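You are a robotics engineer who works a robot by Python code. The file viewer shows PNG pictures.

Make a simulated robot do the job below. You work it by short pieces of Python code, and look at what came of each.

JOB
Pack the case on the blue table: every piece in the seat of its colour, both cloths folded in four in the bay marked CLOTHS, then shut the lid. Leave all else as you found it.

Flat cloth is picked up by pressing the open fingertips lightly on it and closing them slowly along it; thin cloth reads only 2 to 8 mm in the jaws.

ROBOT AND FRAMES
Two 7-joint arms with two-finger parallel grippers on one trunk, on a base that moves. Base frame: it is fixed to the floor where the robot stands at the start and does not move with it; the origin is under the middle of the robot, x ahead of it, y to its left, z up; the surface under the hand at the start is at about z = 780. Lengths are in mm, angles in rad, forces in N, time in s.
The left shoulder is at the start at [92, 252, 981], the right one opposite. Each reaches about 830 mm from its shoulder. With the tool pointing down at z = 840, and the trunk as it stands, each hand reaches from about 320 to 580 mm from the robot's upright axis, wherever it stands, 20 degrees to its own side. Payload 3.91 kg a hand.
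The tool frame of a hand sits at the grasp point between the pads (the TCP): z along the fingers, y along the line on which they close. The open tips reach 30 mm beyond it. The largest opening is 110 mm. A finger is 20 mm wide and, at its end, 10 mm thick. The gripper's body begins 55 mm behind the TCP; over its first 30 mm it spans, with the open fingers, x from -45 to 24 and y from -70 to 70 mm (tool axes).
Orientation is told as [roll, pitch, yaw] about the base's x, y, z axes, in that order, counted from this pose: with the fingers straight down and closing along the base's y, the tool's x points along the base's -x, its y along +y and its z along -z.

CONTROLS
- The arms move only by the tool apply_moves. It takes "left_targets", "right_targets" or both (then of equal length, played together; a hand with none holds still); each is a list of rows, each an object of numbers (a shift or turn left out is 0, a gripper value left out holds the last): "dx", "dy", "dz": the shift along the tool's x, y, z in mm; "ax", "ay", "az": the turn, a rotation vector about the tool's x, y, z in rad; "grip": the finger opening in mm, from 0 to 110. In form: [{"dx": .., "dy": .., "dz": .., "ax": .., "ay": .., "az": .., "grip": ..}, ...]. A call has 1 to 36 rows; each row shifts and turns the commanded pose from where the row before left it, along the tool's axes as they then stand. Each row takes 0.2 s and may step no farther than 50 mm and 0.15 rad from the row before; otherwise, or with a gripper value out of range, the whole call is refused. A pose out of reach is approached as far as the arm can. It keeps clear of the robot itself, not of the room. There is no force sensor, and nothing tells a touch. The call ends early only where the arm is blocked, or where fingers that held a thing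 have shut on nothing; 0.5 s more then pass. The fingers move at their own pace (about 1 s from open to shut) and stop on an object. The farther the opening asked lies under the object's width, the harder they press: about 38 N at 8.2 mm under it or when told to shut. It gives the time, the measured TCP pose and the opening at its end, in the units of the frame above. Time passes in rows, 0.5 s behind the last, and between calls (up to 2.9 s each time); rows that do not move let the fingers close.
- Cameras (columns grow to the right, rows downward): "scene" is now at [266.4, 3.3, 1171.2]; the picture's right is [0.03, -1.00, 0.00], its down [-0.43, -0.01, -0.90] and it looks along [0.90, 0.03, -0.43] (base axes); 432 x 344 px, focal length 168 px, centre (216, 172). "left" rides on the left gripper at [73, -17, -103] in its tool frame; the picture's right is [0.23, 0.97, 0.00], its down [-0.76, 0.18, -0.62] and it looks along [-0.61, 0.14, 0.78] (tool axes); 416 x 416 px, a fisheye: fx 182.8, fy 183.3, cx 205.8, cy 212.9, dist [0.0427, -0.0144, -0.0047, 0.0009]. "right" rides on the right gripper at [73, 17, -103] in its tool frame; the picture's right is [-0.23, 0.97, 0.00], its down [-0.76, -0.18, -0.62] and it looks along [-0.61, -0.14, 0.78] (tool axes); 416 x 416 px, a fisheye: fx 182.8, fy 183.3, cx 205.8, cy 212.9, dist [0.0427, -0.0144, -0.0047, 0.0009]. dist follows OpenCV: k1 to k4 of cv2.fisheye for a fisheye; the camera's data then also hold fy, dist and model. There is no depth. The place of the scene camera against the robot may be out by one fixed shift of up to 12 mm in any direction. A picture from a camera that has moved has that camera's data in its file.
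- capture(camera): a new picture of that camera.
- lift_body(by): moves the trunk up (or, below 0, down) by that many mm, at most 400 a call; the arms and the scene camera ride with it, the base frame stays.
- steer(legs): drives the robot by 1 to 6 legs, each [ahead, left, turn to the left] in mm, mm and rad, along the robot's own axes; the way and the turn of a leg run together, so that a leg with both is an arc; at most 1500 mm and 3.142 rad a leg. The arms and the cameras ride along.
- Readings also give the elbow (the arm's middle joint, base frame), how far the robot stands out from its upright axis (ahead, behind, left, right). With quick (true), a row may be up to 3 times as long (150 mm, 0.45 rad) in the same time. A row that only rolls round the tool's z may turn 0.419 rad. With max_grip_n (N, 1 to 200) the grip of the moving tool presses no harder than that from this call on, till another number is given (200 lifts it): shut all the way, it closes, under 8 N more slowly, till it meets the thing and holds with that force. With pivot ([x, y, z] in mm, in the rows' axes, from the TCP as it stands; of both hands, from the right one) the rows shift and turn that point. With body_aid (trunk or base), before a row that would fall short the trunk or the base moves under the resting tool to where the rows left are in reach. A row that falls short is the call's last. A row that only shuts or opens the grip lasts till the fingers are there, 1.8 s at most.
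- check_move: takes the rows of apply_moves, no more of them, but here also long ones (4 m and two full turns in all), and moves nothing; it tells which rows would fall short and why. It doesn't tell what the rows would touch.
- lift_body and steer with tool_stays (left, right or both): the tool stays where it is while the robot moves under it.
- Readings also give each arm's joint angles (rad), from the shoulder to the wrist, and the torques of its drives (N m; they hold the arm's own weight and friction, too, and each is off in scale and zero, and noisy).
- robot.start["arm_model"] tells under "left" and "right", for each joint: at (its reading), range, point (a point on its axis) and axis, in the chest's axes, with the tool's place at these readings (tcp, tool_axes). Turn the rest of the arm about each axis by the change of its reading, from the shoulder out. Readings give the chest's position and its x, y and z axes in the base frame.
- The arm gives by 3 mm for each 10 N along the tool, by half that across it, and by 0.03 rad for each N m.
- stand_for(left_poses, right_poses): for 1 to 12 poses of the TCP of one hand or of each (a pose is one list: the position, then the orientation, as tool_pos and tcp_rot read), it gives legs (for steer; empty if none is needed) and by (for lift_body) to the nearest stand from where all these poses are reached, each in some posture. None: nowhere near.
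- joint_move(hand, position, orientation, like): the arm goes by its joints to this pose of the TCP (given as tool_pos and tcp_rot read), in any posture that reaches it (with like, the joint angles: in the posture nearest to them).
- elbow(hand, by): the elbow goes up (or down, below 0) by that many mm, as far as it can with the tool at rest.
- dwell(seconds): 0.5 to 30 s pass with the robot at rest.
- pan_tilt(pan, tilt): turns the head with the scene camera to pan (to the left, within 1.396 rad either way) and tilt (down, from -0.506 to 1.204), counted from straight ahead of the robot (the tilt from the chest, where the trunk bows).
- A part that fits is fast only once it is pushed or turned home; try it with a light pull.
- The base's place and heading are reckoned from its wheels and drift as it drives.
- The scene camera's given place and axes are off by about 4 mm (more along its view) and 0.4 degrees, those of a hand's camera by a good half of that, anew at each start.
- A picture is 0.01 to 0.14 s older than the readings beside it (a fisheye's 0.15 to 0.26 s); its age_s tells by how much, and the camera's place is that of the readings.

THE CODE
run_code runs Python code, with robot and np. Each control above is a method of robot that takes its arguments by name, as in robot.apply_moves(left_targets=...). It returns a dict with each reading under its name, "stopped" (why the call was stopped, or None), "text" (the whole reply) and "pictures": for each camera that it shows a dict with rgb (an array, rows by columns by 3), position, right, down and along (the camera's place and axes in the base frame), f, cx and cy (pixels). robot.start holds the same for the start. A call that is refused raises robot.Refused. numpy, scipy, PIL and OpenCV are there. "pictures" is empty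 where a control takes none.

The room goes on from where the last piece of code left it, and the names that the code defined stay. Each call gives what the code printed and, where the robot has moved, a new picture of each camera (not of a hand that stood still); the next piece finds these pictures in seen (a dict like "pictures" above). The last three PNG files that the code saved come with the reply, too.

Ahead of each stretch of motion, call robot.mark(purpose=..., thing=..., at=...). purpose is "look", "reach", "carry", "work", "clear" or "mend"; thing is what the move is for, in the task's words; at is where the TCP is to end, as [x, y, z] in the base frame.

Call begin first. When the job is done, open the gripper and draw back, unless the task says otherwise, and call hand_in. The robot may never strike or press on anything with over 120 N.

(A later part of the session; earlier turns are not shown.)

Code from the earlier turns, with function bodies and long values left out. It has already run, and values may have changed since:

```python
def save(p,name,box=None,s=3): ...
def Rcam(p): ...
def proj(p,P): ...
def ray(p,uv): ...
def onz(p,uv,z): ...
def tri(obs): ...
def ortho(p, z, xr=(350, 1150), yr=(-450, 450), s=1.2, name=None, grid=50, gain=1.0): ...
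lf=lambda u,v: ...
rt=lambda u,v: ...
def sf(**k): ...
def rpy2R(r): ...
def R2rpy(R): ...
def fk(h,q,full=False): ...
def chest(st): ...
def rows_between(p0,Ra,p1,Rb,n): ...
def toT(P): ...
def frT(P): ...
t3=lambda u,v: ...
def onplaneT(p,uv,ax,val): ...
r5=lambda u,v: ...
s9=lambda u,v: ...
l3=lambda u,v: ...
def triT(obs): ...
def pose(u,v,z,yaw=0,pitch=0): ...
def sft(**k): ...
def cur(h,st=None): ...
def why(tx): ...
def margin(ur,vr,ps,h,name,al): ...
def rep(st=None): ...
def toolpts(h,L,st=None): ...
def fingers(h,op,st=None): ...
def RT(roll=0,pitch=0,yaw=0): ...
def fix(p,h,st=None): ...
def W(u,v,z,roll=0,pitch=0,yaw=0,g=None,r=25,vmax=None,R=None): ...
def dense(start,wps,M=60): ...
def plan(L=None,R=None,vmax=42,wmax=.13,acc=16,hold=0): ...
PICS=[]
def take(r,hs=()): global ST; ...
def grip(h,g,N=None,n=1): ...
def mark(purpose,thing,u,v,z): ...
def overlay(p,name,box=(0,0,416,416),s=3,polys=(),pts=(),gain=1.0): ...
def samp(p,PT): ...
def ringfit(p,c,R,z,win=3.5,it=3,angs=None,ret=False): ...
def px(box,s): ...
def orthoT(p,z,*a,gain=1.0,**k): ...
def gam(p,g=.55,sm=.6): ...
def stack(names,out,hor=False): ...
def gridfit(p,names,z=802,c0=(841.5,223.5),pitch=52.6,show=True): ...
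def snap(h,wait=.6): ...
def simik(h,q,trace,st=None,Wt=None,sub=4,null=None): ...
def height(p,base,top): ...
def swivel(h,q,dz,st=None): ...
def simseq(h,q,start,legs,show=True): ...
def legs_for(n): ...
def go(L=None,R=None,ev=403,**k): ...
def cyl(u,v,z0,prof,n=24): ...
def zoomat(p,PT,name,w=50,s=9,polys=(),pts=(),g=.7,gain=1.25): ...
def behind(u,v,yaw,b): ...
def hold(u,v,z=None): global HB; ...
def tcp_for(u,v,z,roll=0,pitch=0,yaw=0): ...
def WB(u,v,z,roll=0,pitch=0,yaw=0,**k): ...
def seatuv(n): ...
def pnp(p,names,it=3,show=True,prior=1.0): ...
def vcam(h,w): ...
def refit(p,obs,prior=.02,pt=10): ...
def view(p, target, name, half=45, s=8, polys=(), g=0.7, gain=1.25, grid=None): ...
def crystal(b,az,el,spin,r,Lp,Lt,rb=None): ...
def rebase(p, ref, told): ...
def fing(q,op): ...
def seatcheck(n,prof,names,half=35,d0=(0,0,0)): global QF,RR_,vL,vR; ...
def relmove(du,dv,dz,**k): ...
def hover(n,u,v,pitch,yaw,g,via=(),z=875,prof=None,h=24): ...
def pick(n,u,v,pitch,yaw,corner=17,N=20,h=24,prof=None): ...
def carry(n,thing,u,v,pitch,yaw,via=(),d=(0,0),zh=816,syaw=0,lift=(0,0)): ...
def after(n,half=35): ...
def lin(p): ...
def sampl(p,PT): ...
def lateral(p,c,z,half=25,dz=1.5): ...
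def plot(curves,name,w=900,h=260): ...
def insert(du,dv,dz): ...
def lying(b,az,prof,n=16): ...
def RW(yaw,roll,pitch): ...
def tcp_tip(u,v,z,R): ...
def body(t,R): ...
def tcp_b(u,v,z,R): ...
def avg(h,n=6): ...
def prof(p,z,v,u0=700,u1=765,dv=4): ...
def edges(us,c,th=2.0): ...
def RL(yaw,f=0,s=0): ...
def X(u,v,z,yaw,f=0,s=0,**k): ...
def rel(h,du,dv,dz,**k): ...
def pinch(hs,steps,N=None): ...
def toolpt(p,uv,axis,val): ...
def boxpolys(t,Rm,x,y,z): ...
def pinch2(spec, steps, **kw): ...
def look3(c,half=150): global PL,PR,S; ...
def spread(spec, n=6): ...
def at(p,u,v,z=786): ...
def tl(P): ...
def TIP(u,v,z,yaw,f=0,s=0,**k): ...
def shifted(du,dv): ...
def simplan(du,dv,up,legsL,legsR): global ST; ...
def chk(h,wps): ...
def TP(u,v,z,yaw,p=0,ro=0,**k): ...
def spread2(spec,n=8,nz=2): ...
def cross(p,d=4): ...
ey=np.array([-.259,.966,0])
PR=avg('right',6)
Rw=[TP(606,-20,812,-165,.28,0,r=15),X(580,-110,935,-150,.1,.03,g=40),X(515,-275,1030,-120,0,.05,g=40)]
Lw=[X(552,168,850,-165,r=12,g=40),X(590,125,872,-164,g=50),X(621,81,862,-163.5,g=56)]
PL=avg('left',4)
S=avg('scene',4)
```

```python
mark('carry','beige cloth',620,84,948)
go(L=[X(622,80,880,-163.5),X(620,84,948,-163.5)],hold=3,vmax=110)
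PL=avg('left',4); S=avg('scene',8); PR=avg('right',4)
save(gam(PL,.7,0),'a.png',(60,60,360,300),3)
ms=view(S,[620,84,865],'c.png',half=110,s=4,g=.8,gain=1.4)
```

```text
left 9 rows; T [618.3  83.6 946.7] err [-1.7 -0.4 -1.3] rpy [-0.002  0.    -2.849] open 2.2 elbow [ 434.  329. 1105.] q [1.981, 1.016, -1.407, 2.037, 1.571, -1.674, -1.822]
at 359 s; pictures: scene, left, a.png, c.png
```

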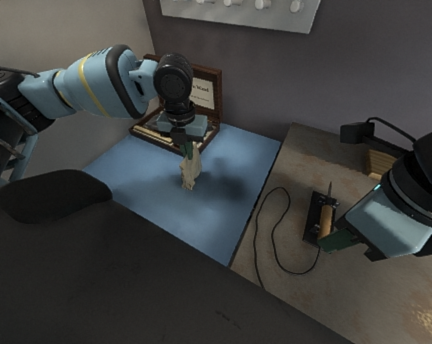

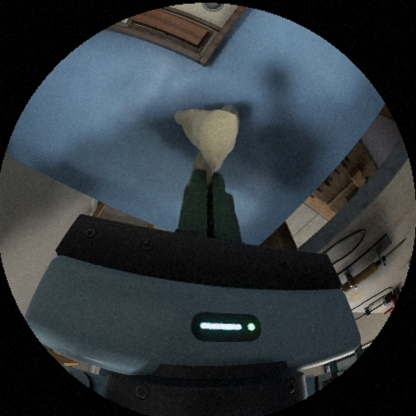

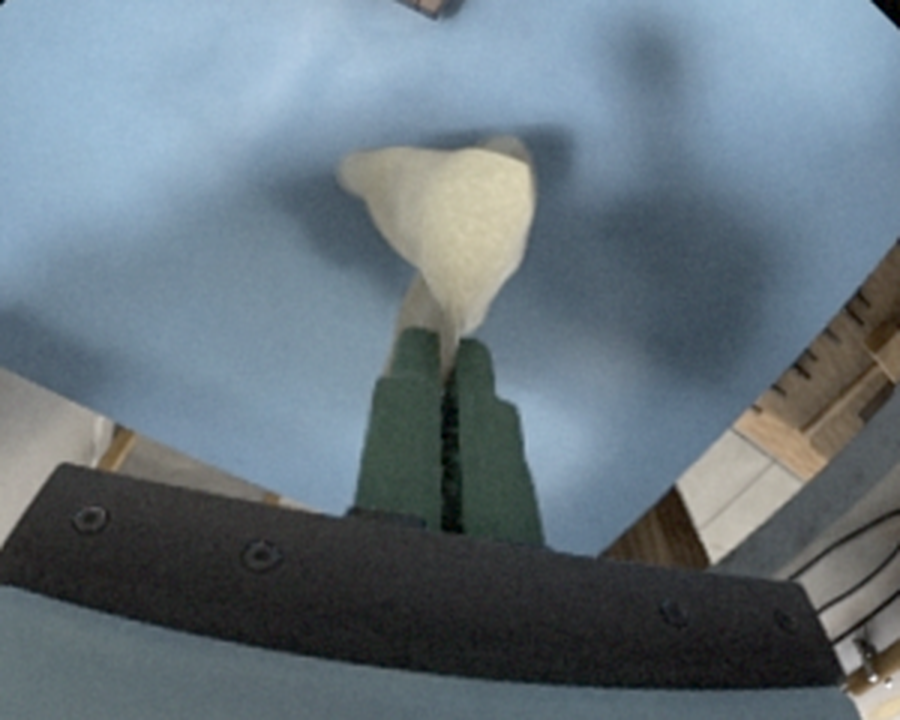

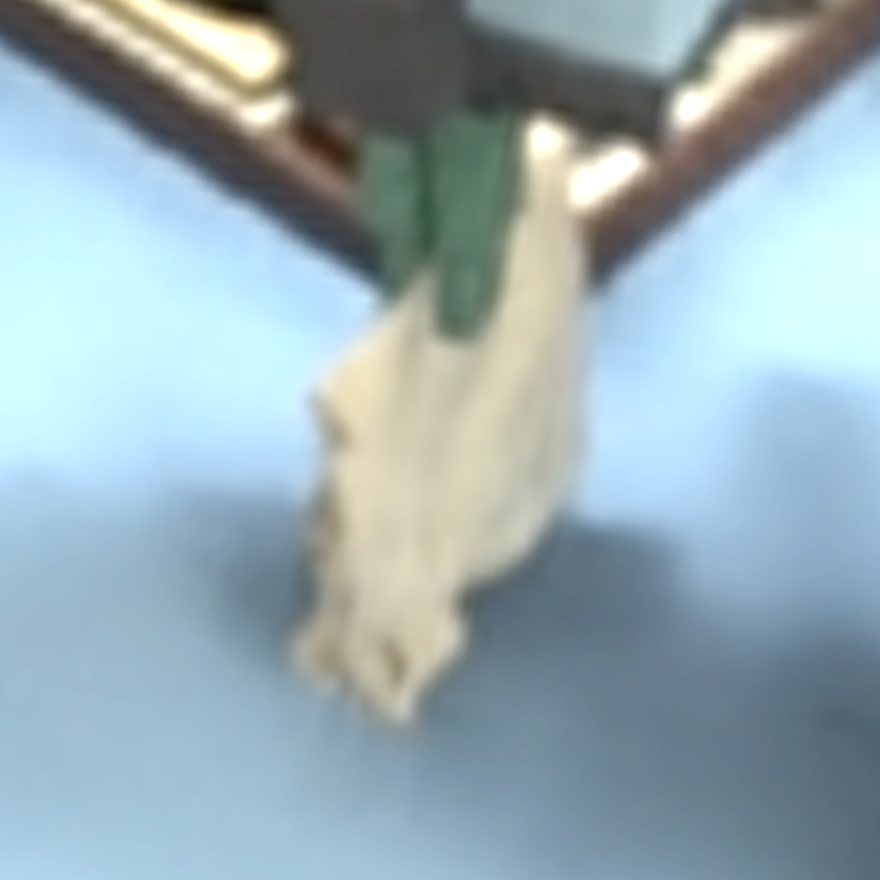

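```python
PR=avg('right',10); S=avg('scene',12); PL=avg('left',8)
save(gam(PR,.6,0),'b.png',(100,0,260,120),6)
print(proj(PR,frT([620,84,917])),proj(PR,frT([620,84,815])))
ms=view(S,[620,84,865],'c.png',half=90,s=5,g=1.3,gain=1.6,polys=[np.array([frT([618+a*.959,84+a*.284,z]) for a,z in [(-57,937),(57,937),(57,817),(-57,817),(-57,937)]])])
save(gam(PL,.9,0),'a.png',(160,90,260,190),9)
```

```text
[ 88.082 -34.206] [114.551 -16.737]
at 359 s; pictures: b.png, c.png, a.png
```

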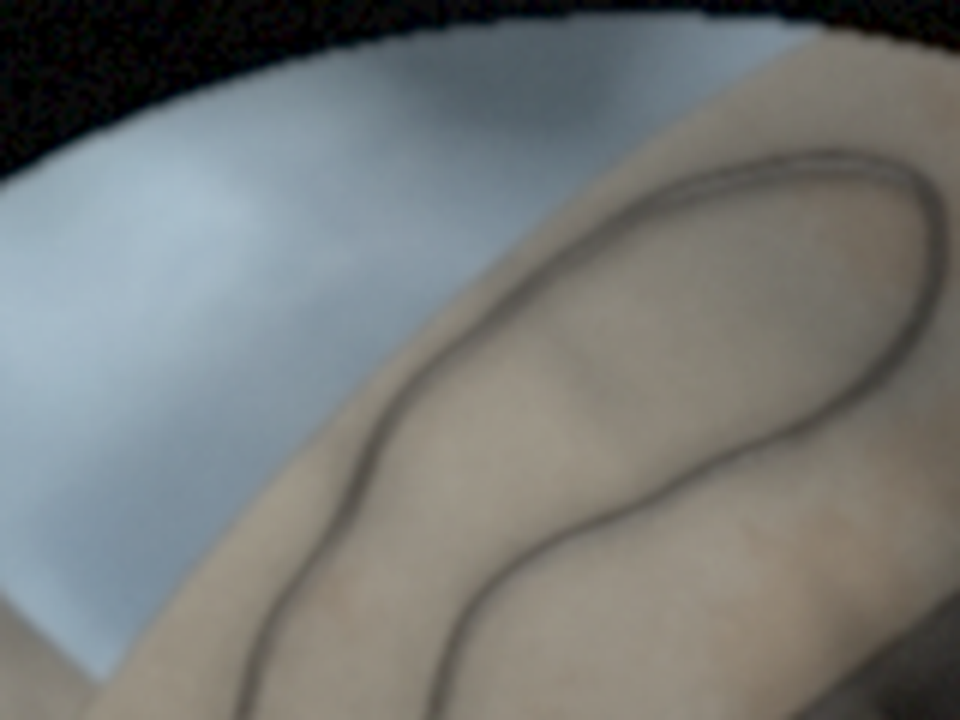

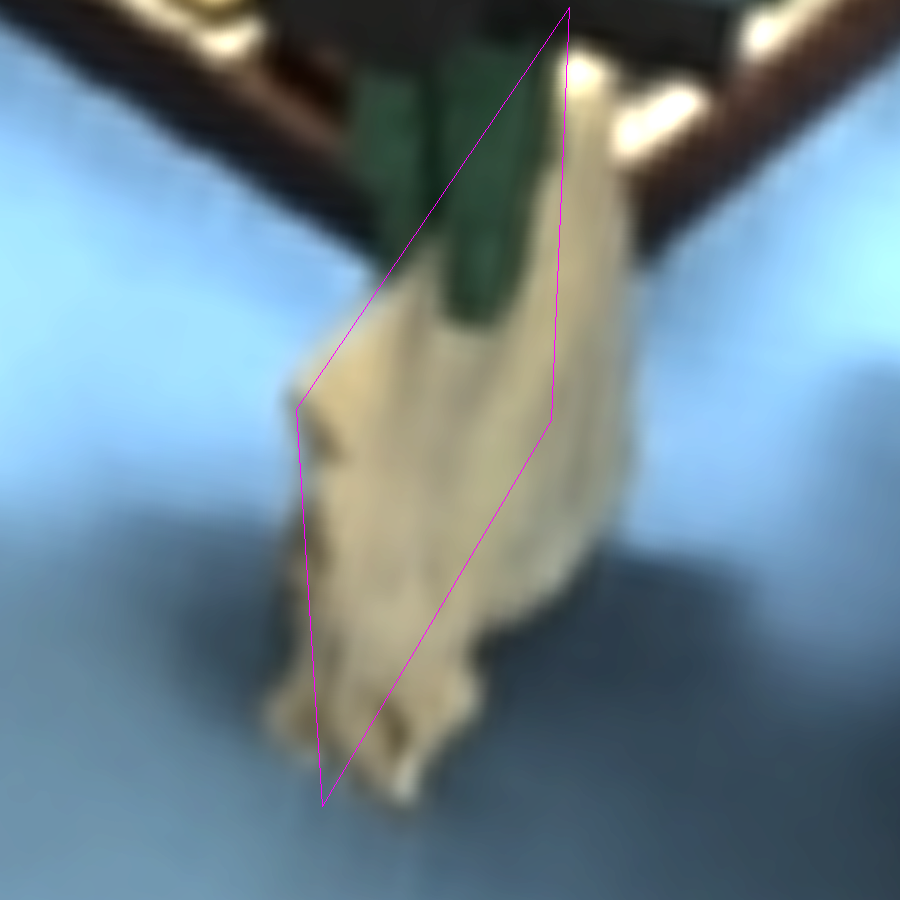

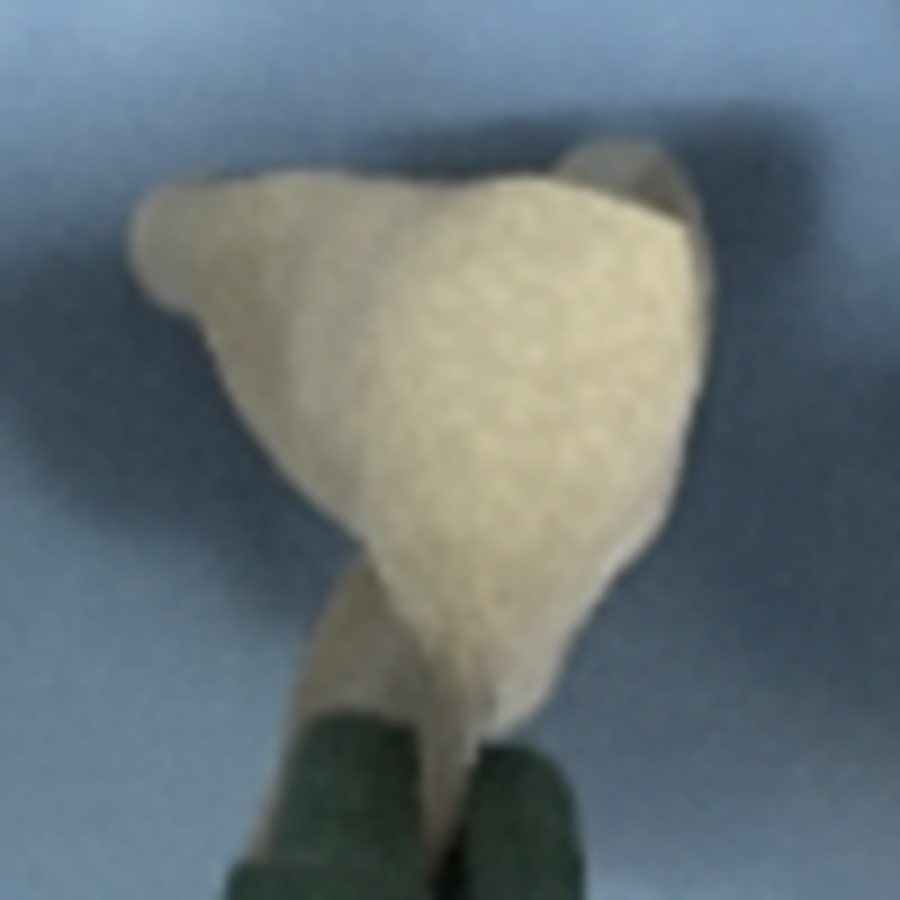

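```python
for yw in (-78,-84,-90):
    Lw=[TIP(650,290,950,-114,.12),TIP(760,388,955,yw-4,.45,.04),TIP(897,390,935,yw,.7,.04)]
    L2=[TIP(897,391,898,yw,.7,.04),TIP(848,391,857,yw,.73,.04),TIP(796,391,823,yw,.76,.04)]
    print(yw); go(L=Lw+L2,dry=True)
orthoT(S,803,(690,950),(120,490),3,'e.png',gain=1.6,grid=20)
```

```text
-78
left elbow maxv 382.0 minz 1064.0 end [ 348.  373. 1066.] margin 0.34 j 6 [ 1.59  1.28 -1.36  1.34  1.32 -0.55 -1.17]
21 rows; every row is in reach
-84
left elbow maxv 382.0 minz 1065.0 end [ 348.  373. 1067.] margin 0.34 j 6 [ 1.59  1.28 -1.36  1.34  1.33 -0.55 -1.27]
20 rows; every row is in reach
-90
left elbow maxv 382.0 minz 1065.0 end [ 348.  373. 1067.] margin 0.34 j 6 [ 1.59  1.28 -1.36  1.34  1.33 -0.55 -1.37]
20 rows; every row is in reach
at 359 s; pictures: scene, e.png
```

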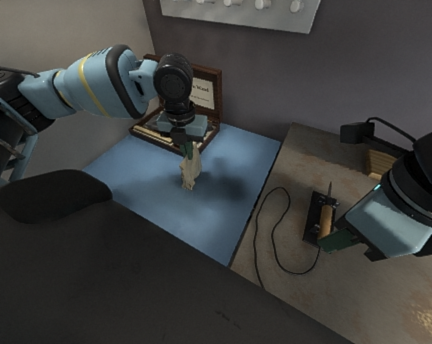

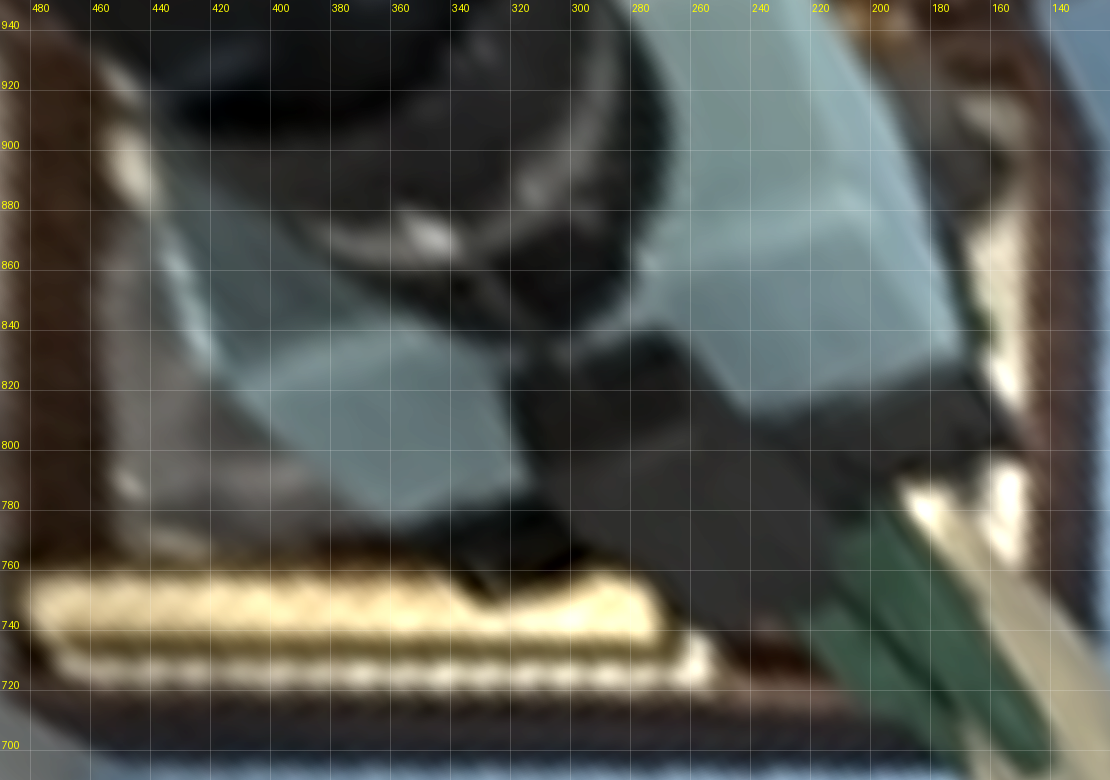

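```python
mark('carry','beige cloth',866,388,960)
go(L=[TIP(650,290,952,-118,.12),TIP(760,386,957,-93,.45,.04),TIP(885,388,938,-88,.7,.04)],hold=4,vmax=130)
PL=avg('left',6); S=avg('scene',10)
save(gam(PL,.6,0),'a.png',(0,0,416,416),2)
ms=view(S,[870,388,860],'c.png',half=130,s=3.5,g=.8,gain=1.5)
```

```text
left 23 rows; T [862.8 387.7 959.5] err [-2.9  0.9 -1.4] rpy [ 0.703  0.008 -1.516] open 2.2 elbow [ 436.  327. 1090.] q [1.899, 1.002, -1.285, 0.935, 1.421, -0.929, -1.597]
at 364 s; pictures: scene, left, a.png, c.png
```

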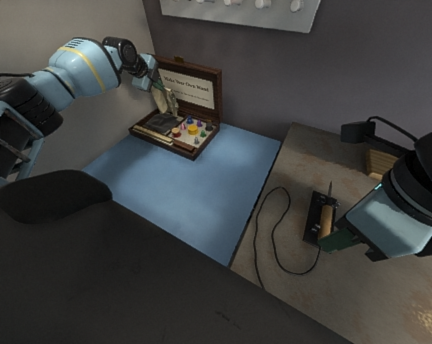

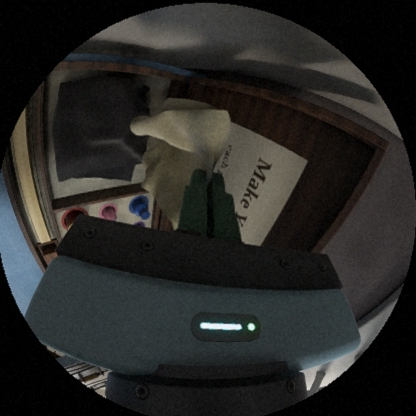

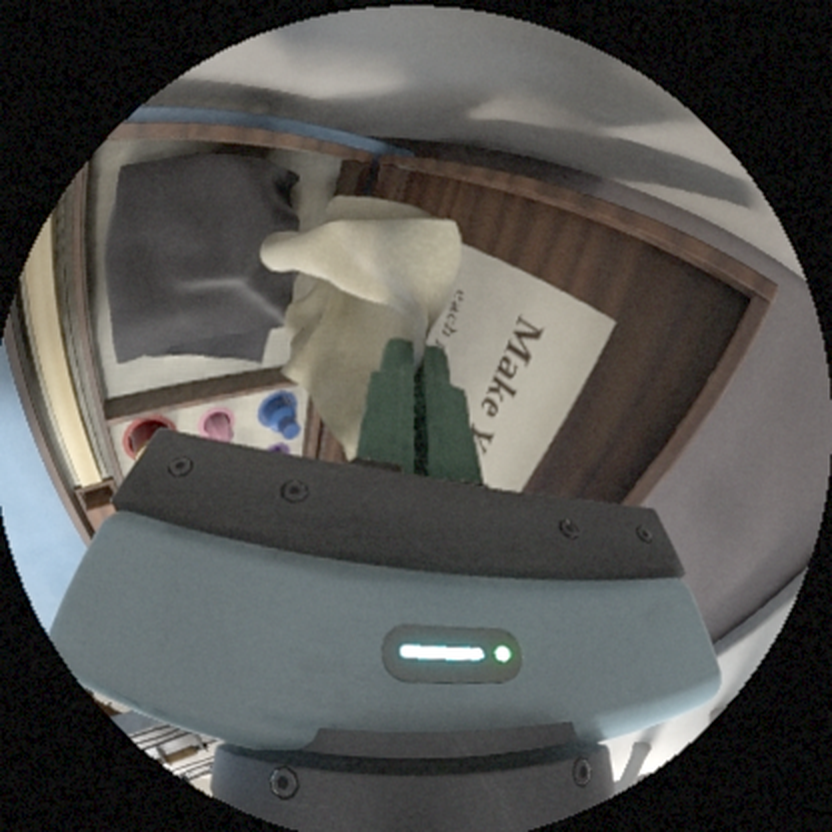

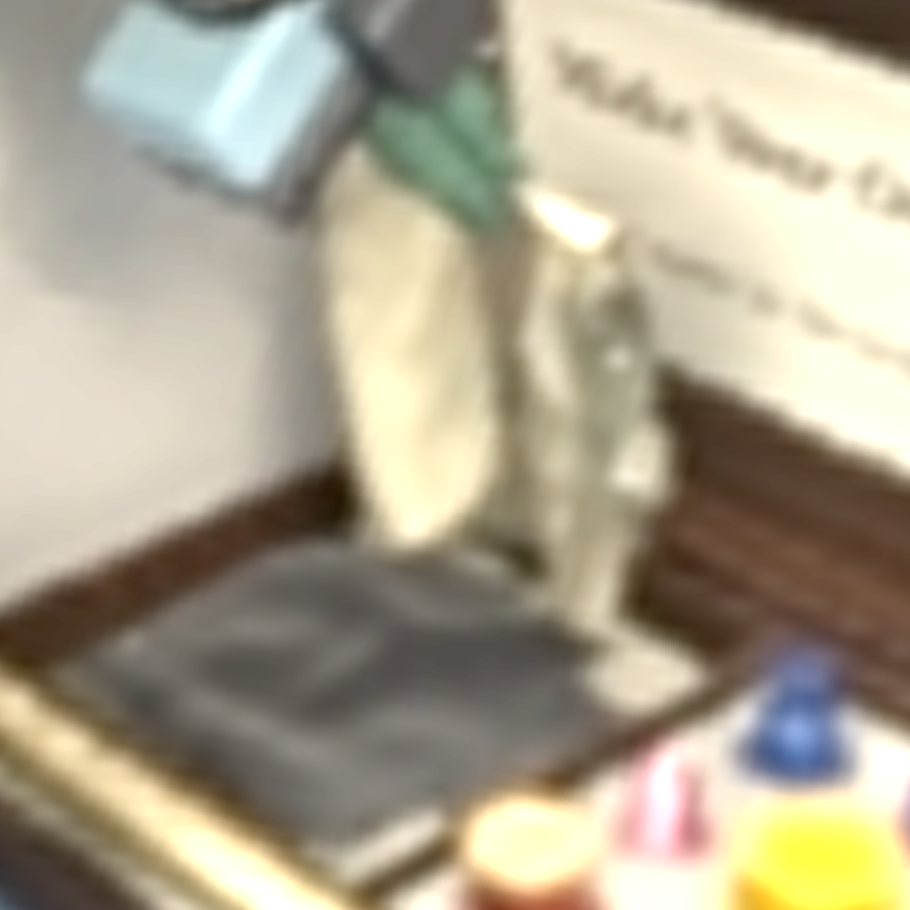

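```python
PL=avg('left',12)
save(gam(PL,.55,0),'a.png',(110,80,250,240),6)
print('FL',triT([(PL,(264/2,250/2)),(S,ms(410,543))]))
print('free',triT([(PL,(283/2,372/2)),(S,ms(592,640))]))
print('free2',triT([(PL,(283/2,325/2)),(S,ms(545,605))]))
print('FR',triT([(PL,(332/2,205/2)),(S,ms(365,540))]))
orthoT(PL,803,(720,960),(270,500),4,'d.png',gain=1.8,grid=20)
```

```text
FL (array([863.1, 405.2, 823.9]), [[3.1, 1.8], [-0.7, 0.6]])
free (array([872.4, 328.7, 828.3]), [[-3.8, -1.7], [0.8, -1.0]])
free2 (array([877.6, 357.3, 820.9]), [[-0.7, -0.3], [0.1, -0.2]])
FR (array([894.3, 439.9, 807.9]), [[-8.1, -4.4], [1.6, -1.8]])
at 364 s; pictures: a.png, d.png
```

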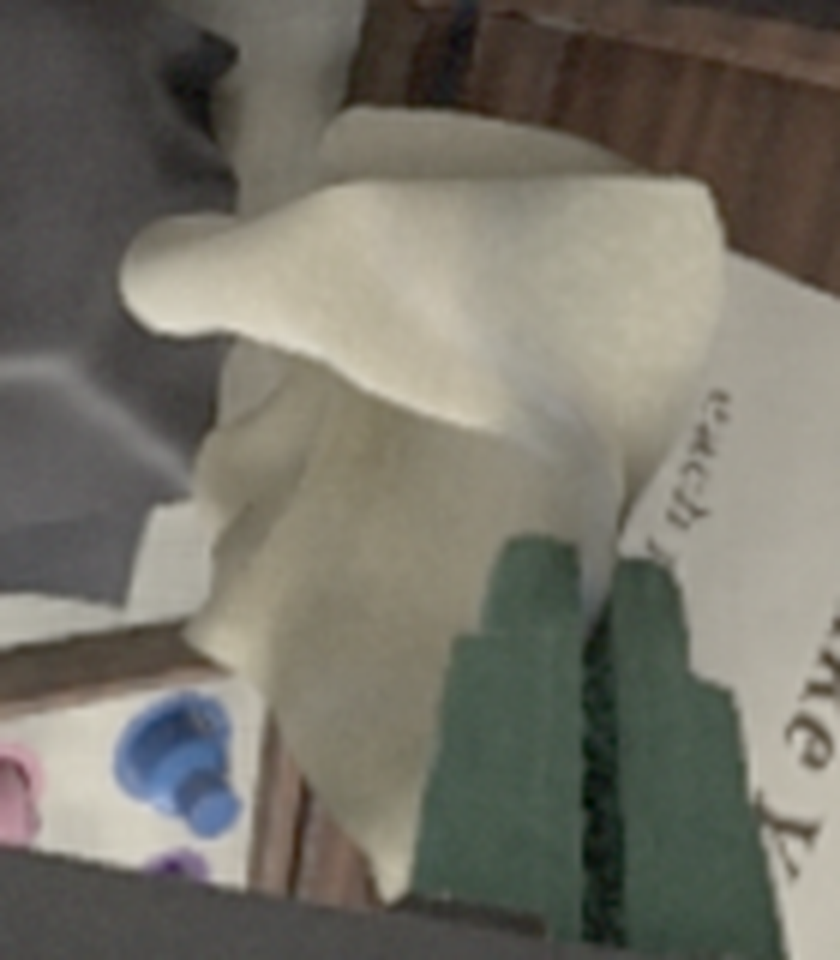

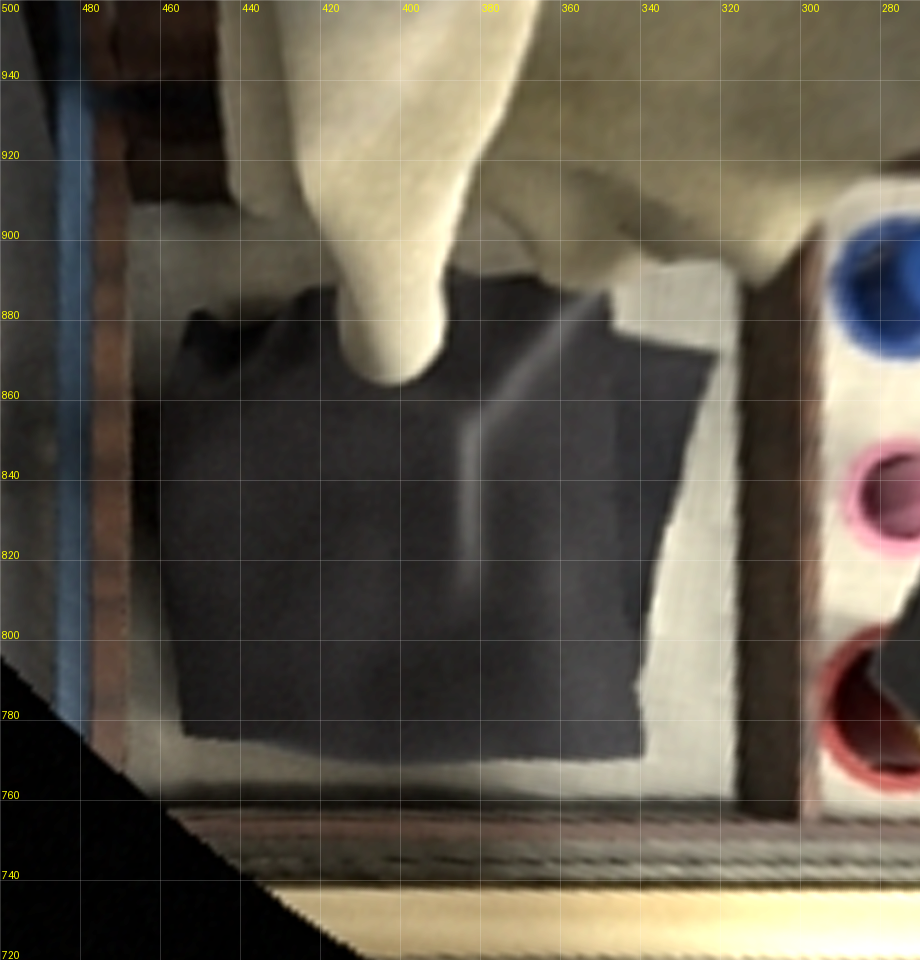

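```python
mark('carry','beige cloth',848,386,908)
Lw=[TIP(901,405,930,-88,.7,.04,r=8),TIP(903,407,909,-88,.7,.04,r=6),TIP(887,391,902,-88,.7,.04,r=10),TIP(870,384,887,-87,.71,.04)]
go(L=Lw,dry=True)
go(L=Lw,hold=2,vmax=55)
PL=avg('left',8); S=avg('scene',10)
save(gam(PL,.55,0),'a.png',(70,50,270,250),5)
ms=view(S,[870,388,840],'c.png',half=110,s=4,g=.8,gain=1.5)
```

```text
left elbow maxv 336.0 minz 1072.0 end [ 421.  336. 1072.] margin 0.62 j 4 [ 1.79  1.05 -1.3   1.02  1.41 -0.81 -1.52]
5 rows; every row is in reach
left 7 rows; T [847.6 383.9 908. ] err [-2.8  1.1 -1.7] rpy [ 0.711  0.    -1.503] open 2.2 elbow [ 419.  337. 1070.] q [1.775, 1.054, -1.279, 1.035, 1.396, -0.819, -1.518]
at 366 s; pictures: scene, left, a.png, c.png
```

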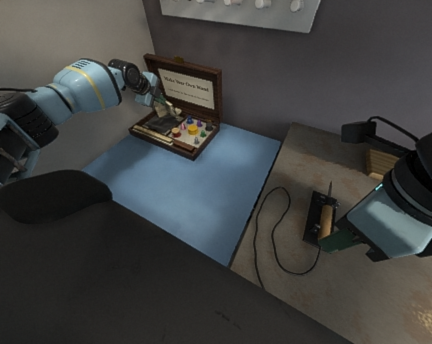

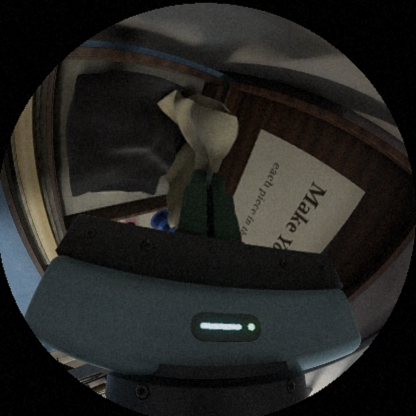

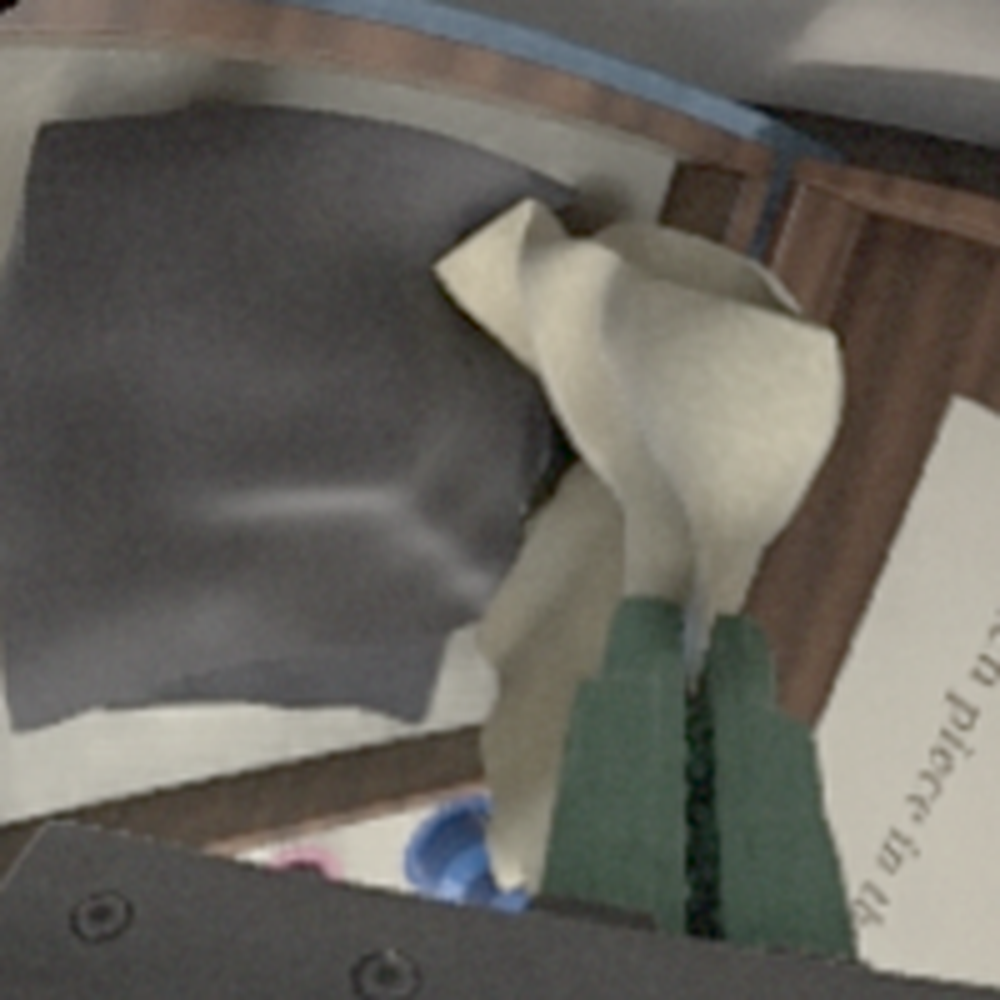

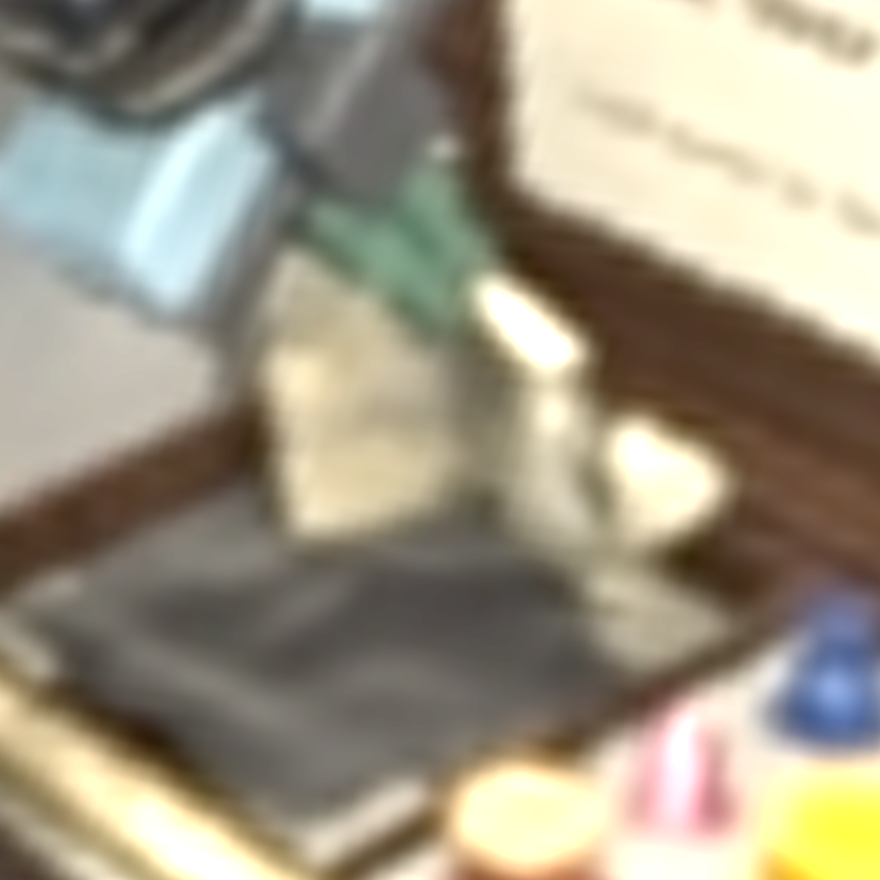

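```python
ml=lambda a,b:(70+a/5,50+b/5)
print('FL',triT([(PL,ml(435,268)),(S,ms(300,538))]))
print('FL2',triT([(PL,ml(530,200)),(S,ms(278,490))]))
print('ridge end',triT([(PL,ml(510,890)),(S,ms(575,372))]))
print('bottom edge',triT([(PL,ml(482,630)),(S,ms(545,560))]))
for z in (805,815,825): print(z,toT(onz(S,ms(728,485),z)).round(),toT(onz(S,ms(650,560),z)).round())
PR=avg('right',2)
ms=view(S,[880,370,830],'c.png',half=75,s=6,g=1.1,gain=1.7,polys=[np.array([frT(p) for p in [(758,307,809),(915,307,809),(915,465,817),(758,465,817)]])])
```

```text
FL (array([859.7, 431.5, 795.5]), [[0.7, 0.4], [-0.1, 0.1]])
FL2 (array([872.4, 450.4, 799.2]), [[-2.2, -1.1], [0.3, -0.4]])
ridge end (array([854.5, 332.2, 881.4]), [[6.6, 2.6], [-0.6, 1.5]])
bottom edge (array([874.7, 355. , 817.7]), [[-0.1, -0.0], [0.0, -0.0]])
805 [950. 362. 805.] [908. 351. 805.]
815 [938. 351. 815.] [897. 340. 815.]
825 [925. 340. 825.] [885. 329. 825.]
at 366 s; pictures: c.png
```

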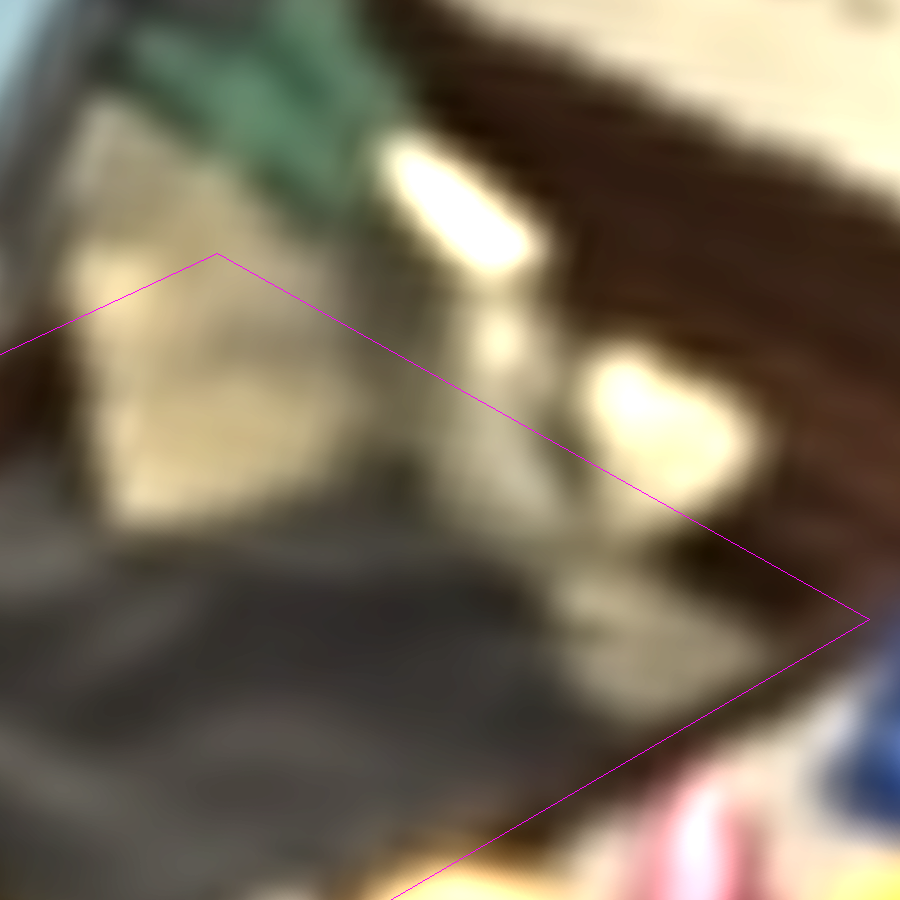

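```python
Lw=[TIP(878,390,928,-88,.74,.04,r=15),TIP(922,399,936,-88,.8,.04,r=10),TIP(925,400,921,-88,.8,.04,r=6),TIP(902,394,915,-88,.78,.04),TIP(868,389,906,-88,.76,.04)]
L2=[TIP(838,388,888,-88,.76,.04),TIP(812,388,858,-88,.76,.04),TIP(794,388,824,-88,.76,.04)]
go(L=Lw+L2,dry=True)
# lid position from the pictures
print('lid top left corner',triT([(PL,proj(PL,frT([965,470,1030]))),(S,(144,55))]))
ms=view(S,[950,300,930],'c.png',half=220,s=2,g=.7,gain=1.6)
save(gam(PL,.55,0),'a.png',(0,0,416,416),2)
```

```text
left elbow maxv 374.0 minz 1065.0 end [ 345.  374. 1065.] margin 0.62 j 4 [ 1.58  1.29 -1.34  1.37  1.3  -0.56 -1.32]
9 rows; every row is in reach
lid top left corner (array([ 920.1,  471.1, 1025.9]), [[10.3, 0.8], [2.0, 2.1]])
at 366 s; pictures: scene, c.png, a.png
```

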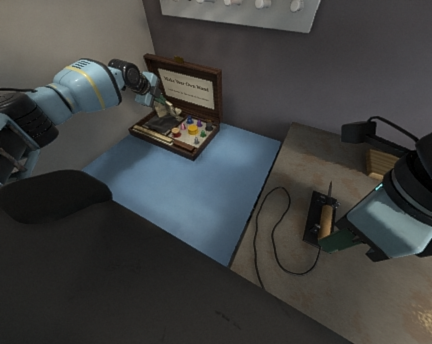

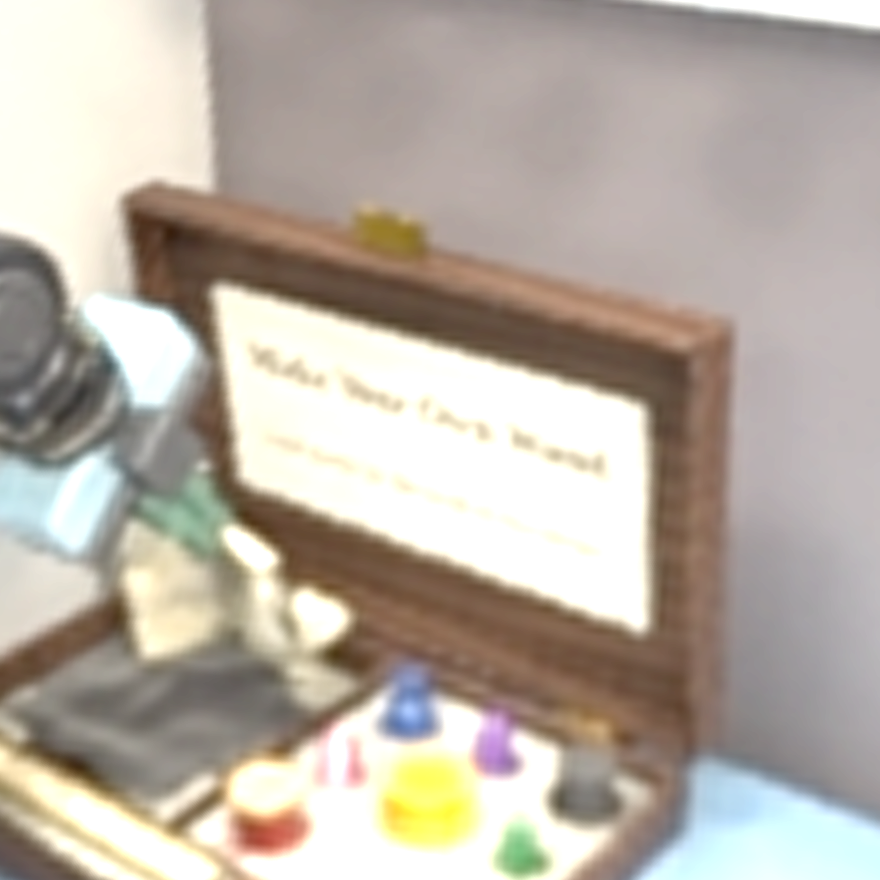

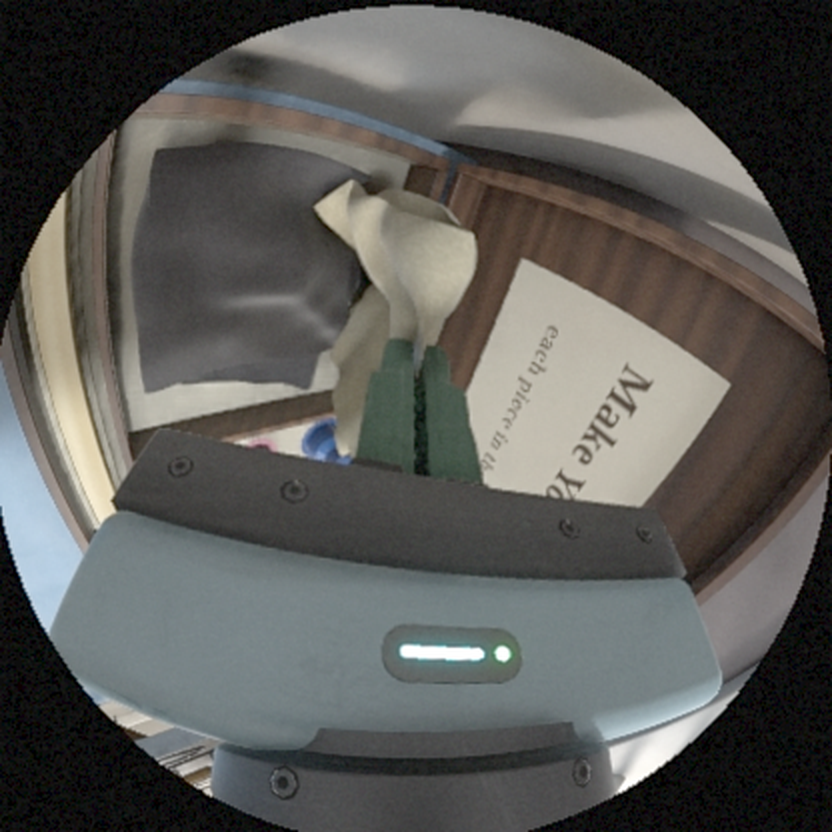

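```python
print(type(PICS),len(PICS))
c=[p for p in PICS[-40:] if 'dist' in p and np.linalg.norm(toT(p['position'])-[795,460,1038])<45]
for p in c: print(toT(p['position']).round(1))
print(toT(PL['position']).round(1))
```

```text
<class 'list'> 230
[762.9 450.9 975.1]
at 366 s; pictures: none, as the robot has not moved
```

```python
for i in range(-14,0):
    p=PICS[i]
    print(i,type(p), toT(p['position']).round(1) if isinstance(p,dict) else [type(x) if not isinstance(x,dict) else toT(x['position']).round(1) for x in p])
```

```text
-14 <class 'tuple'> [<class 'str'>, array([642. , -12.2, 939.7])]
-13 <class 'tuple'> [<class 'str'>, array([641.7, -12.2, 930. ])]
-12 <class 'tuple'> [<class 'str'>, array([613.5, 206.1, 933. ])]
-11 <class 'tuple'> [<class 'str'>, array([644.9, -23.2, 930. ])]
-10 <class 'tuple'> [<class 'str'>, array([683.6, 118.1, 963.2])]
-9 <class 'tuple'> [<class 'str'>, array([685.5, 115.8, 917.2])]
-8 <class 'tuple'> [<class 'str'>, array([ 682.9,  120.4, 1049.7])]
-7 <class 'tuple'> [<class 'str'>, array([ 565.9, -225.9, 1135.9])]
-6 <class 'tuple'> [<class 'str'>, array([ 565.9, -225.9, 1135.9])]
-5 <class 'tuple'> [<class 'str'>, array([ 682.9,  120.4, 1049.7])]
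-4 <class 'tuple'> [<class 'str'>, array([ 779.5,  455.2, 1027.8])]
-3 <class 'tuple'> [<class 'str'>, array([ 779.5,  455.2, 1027.8])]
-2 <class 'tuple'> [<class 'str'>, array([762.9, 450.9, 975.1])]
-1 <class 'tuple'> [<class 'str'>, array([ 565.8, -226.4, 1136.1])]
at 366 s; pictures: none, as the robot has not moved
```

```python
PH=PICS[-3][1]
print('card TL',triT([(PL,(731/2,384/2)),(PH,(615/2,321/2)),(S,ms(213,286))]))
print('lid TL rim',triT([(PH,(775/2,288/2)),(S,ms(124,203))]))
print('card BL',triT([(PL,(523/2,258/2)),(S,ms(237,483))]))
save(gam(PH,.55,0),'a.png',(150,60,416,300),4)
ms=view(S,[950,300,980],'c.png',half=190,s=2.6,g=.8,gain=1.5)
```

```text
card TL (array([931.4, 435.8, 989.4]), [[-2.2, -0.4], [0.2, 0.2], [-0.3, -0.4]])
lid TL rim (array([ 908.4,  474.3, 1034.2]), [[-5.2, -0.5], [-0.6, -0.9]])
card BL (array([942.7, 436.3, 869.7]), [[-1.0, -0.3], [0.0, -0.3]])
at 366 s; pictures: a.png, c.png
```

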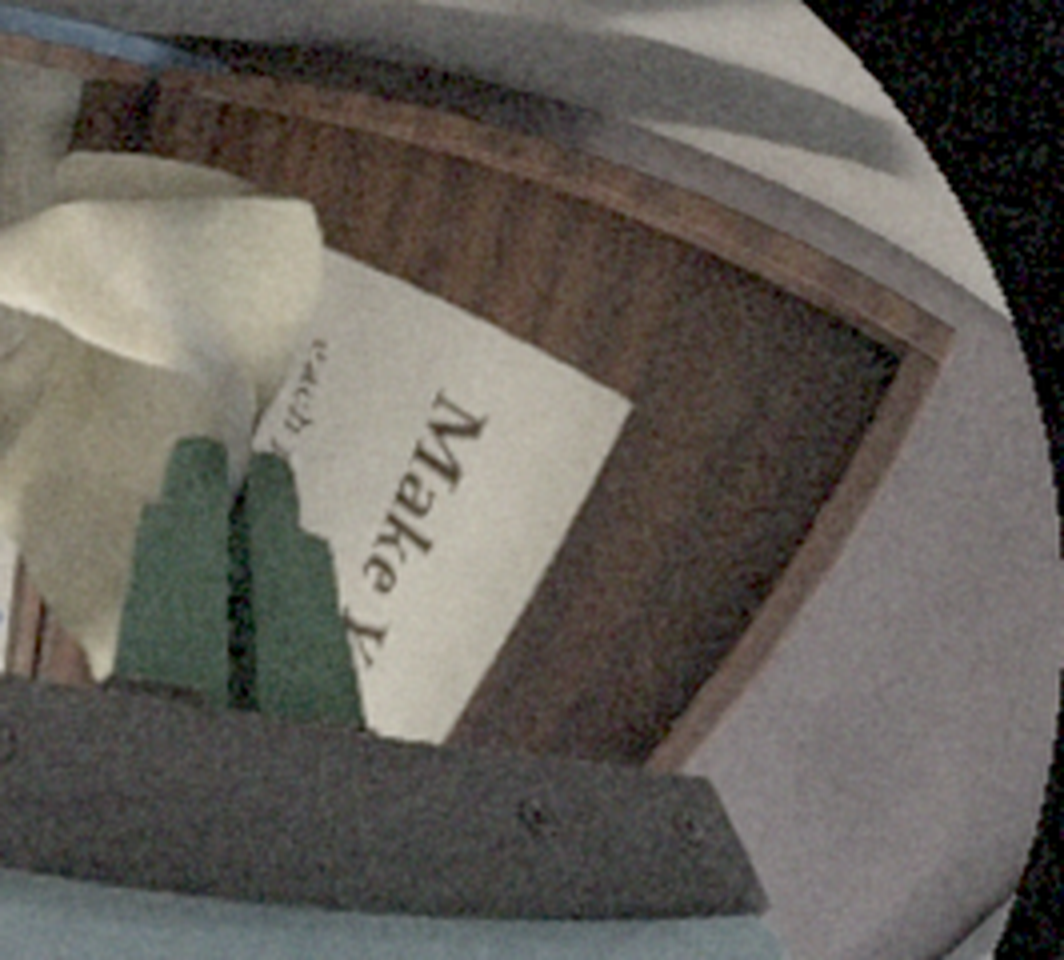

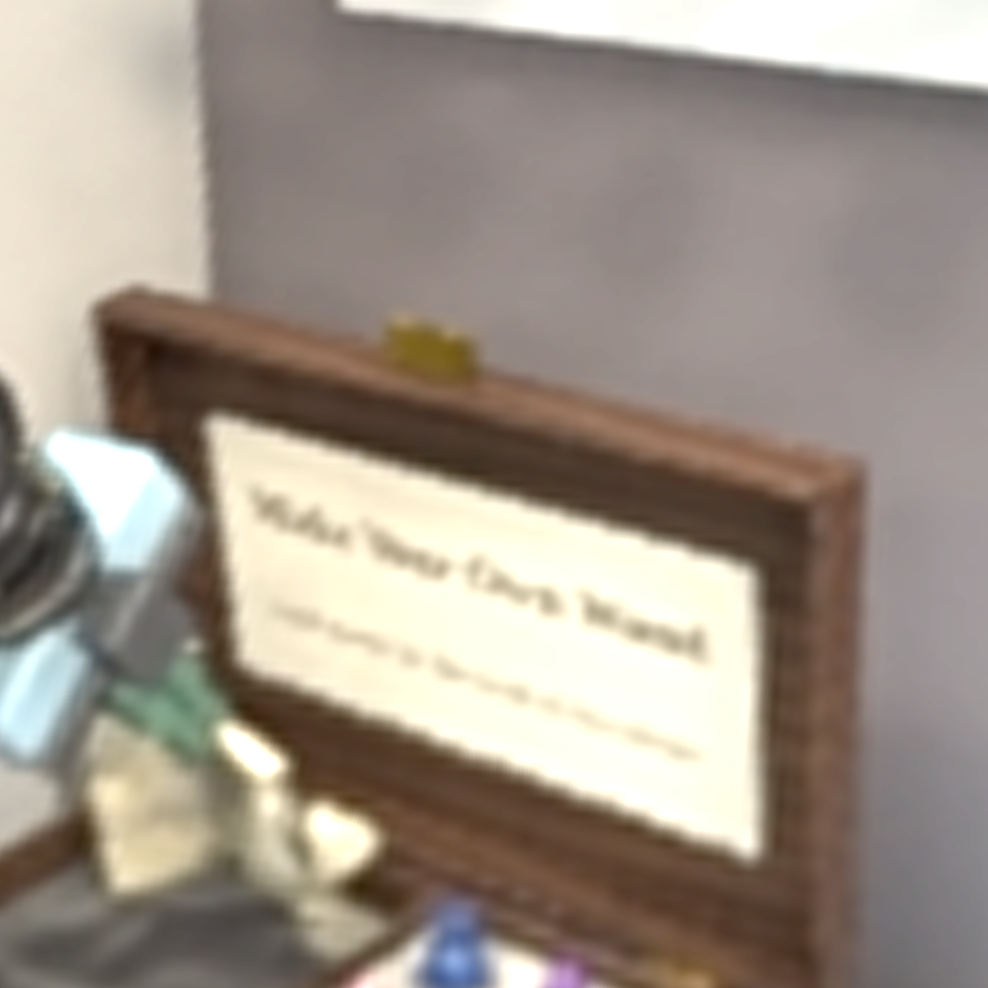

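```python
mark('carry','beige cloth',815,388,912)
Lw=[TIP(880,392,930,-88,.75,.04,r=15),TIP(910,405,934,-88,.82,.04,r=8),TIP(913,406,920,-88,.82,.04,r=6),TIP(892,397,915,-88,.8,.04),TIP(864,391,906,-88,.78,.04),TIP(838,388,890,-88,.76,.04)]
go(L=Lw,dry=True)
go(L=Lw,hold=2,vmax=60)
PL=avg('left',8); S=avg('scene',10)
save(gam(PL,.55,0),'a.png',(70,50,290,250),5)
ms=view(S,[870,388,840],'c.png',half=110,s=4,g=.9,gain=1.5)
```

```text
left elbow maxv 361.0 minz 1073.0 end [ 379.  361. 1074.] margin 0.78 j 4 [ 1.73  1.19 -1.28  1.23  1.37 -0.75 -1.44]
6 rows; every row is in reach
left 8 rows; T [814.2 387.2 909.9] err [-3.1  0.4 -1.8] rpy [ 0.766  0.005 -1.512] open 2.2 elbow [ 376.  363. 1075.] q [1.73, 1.204, -1.3, 1.251, 1.36, -0.728, -1.417]
at 368 s; pictures: scene, left, a.png, c.png
```

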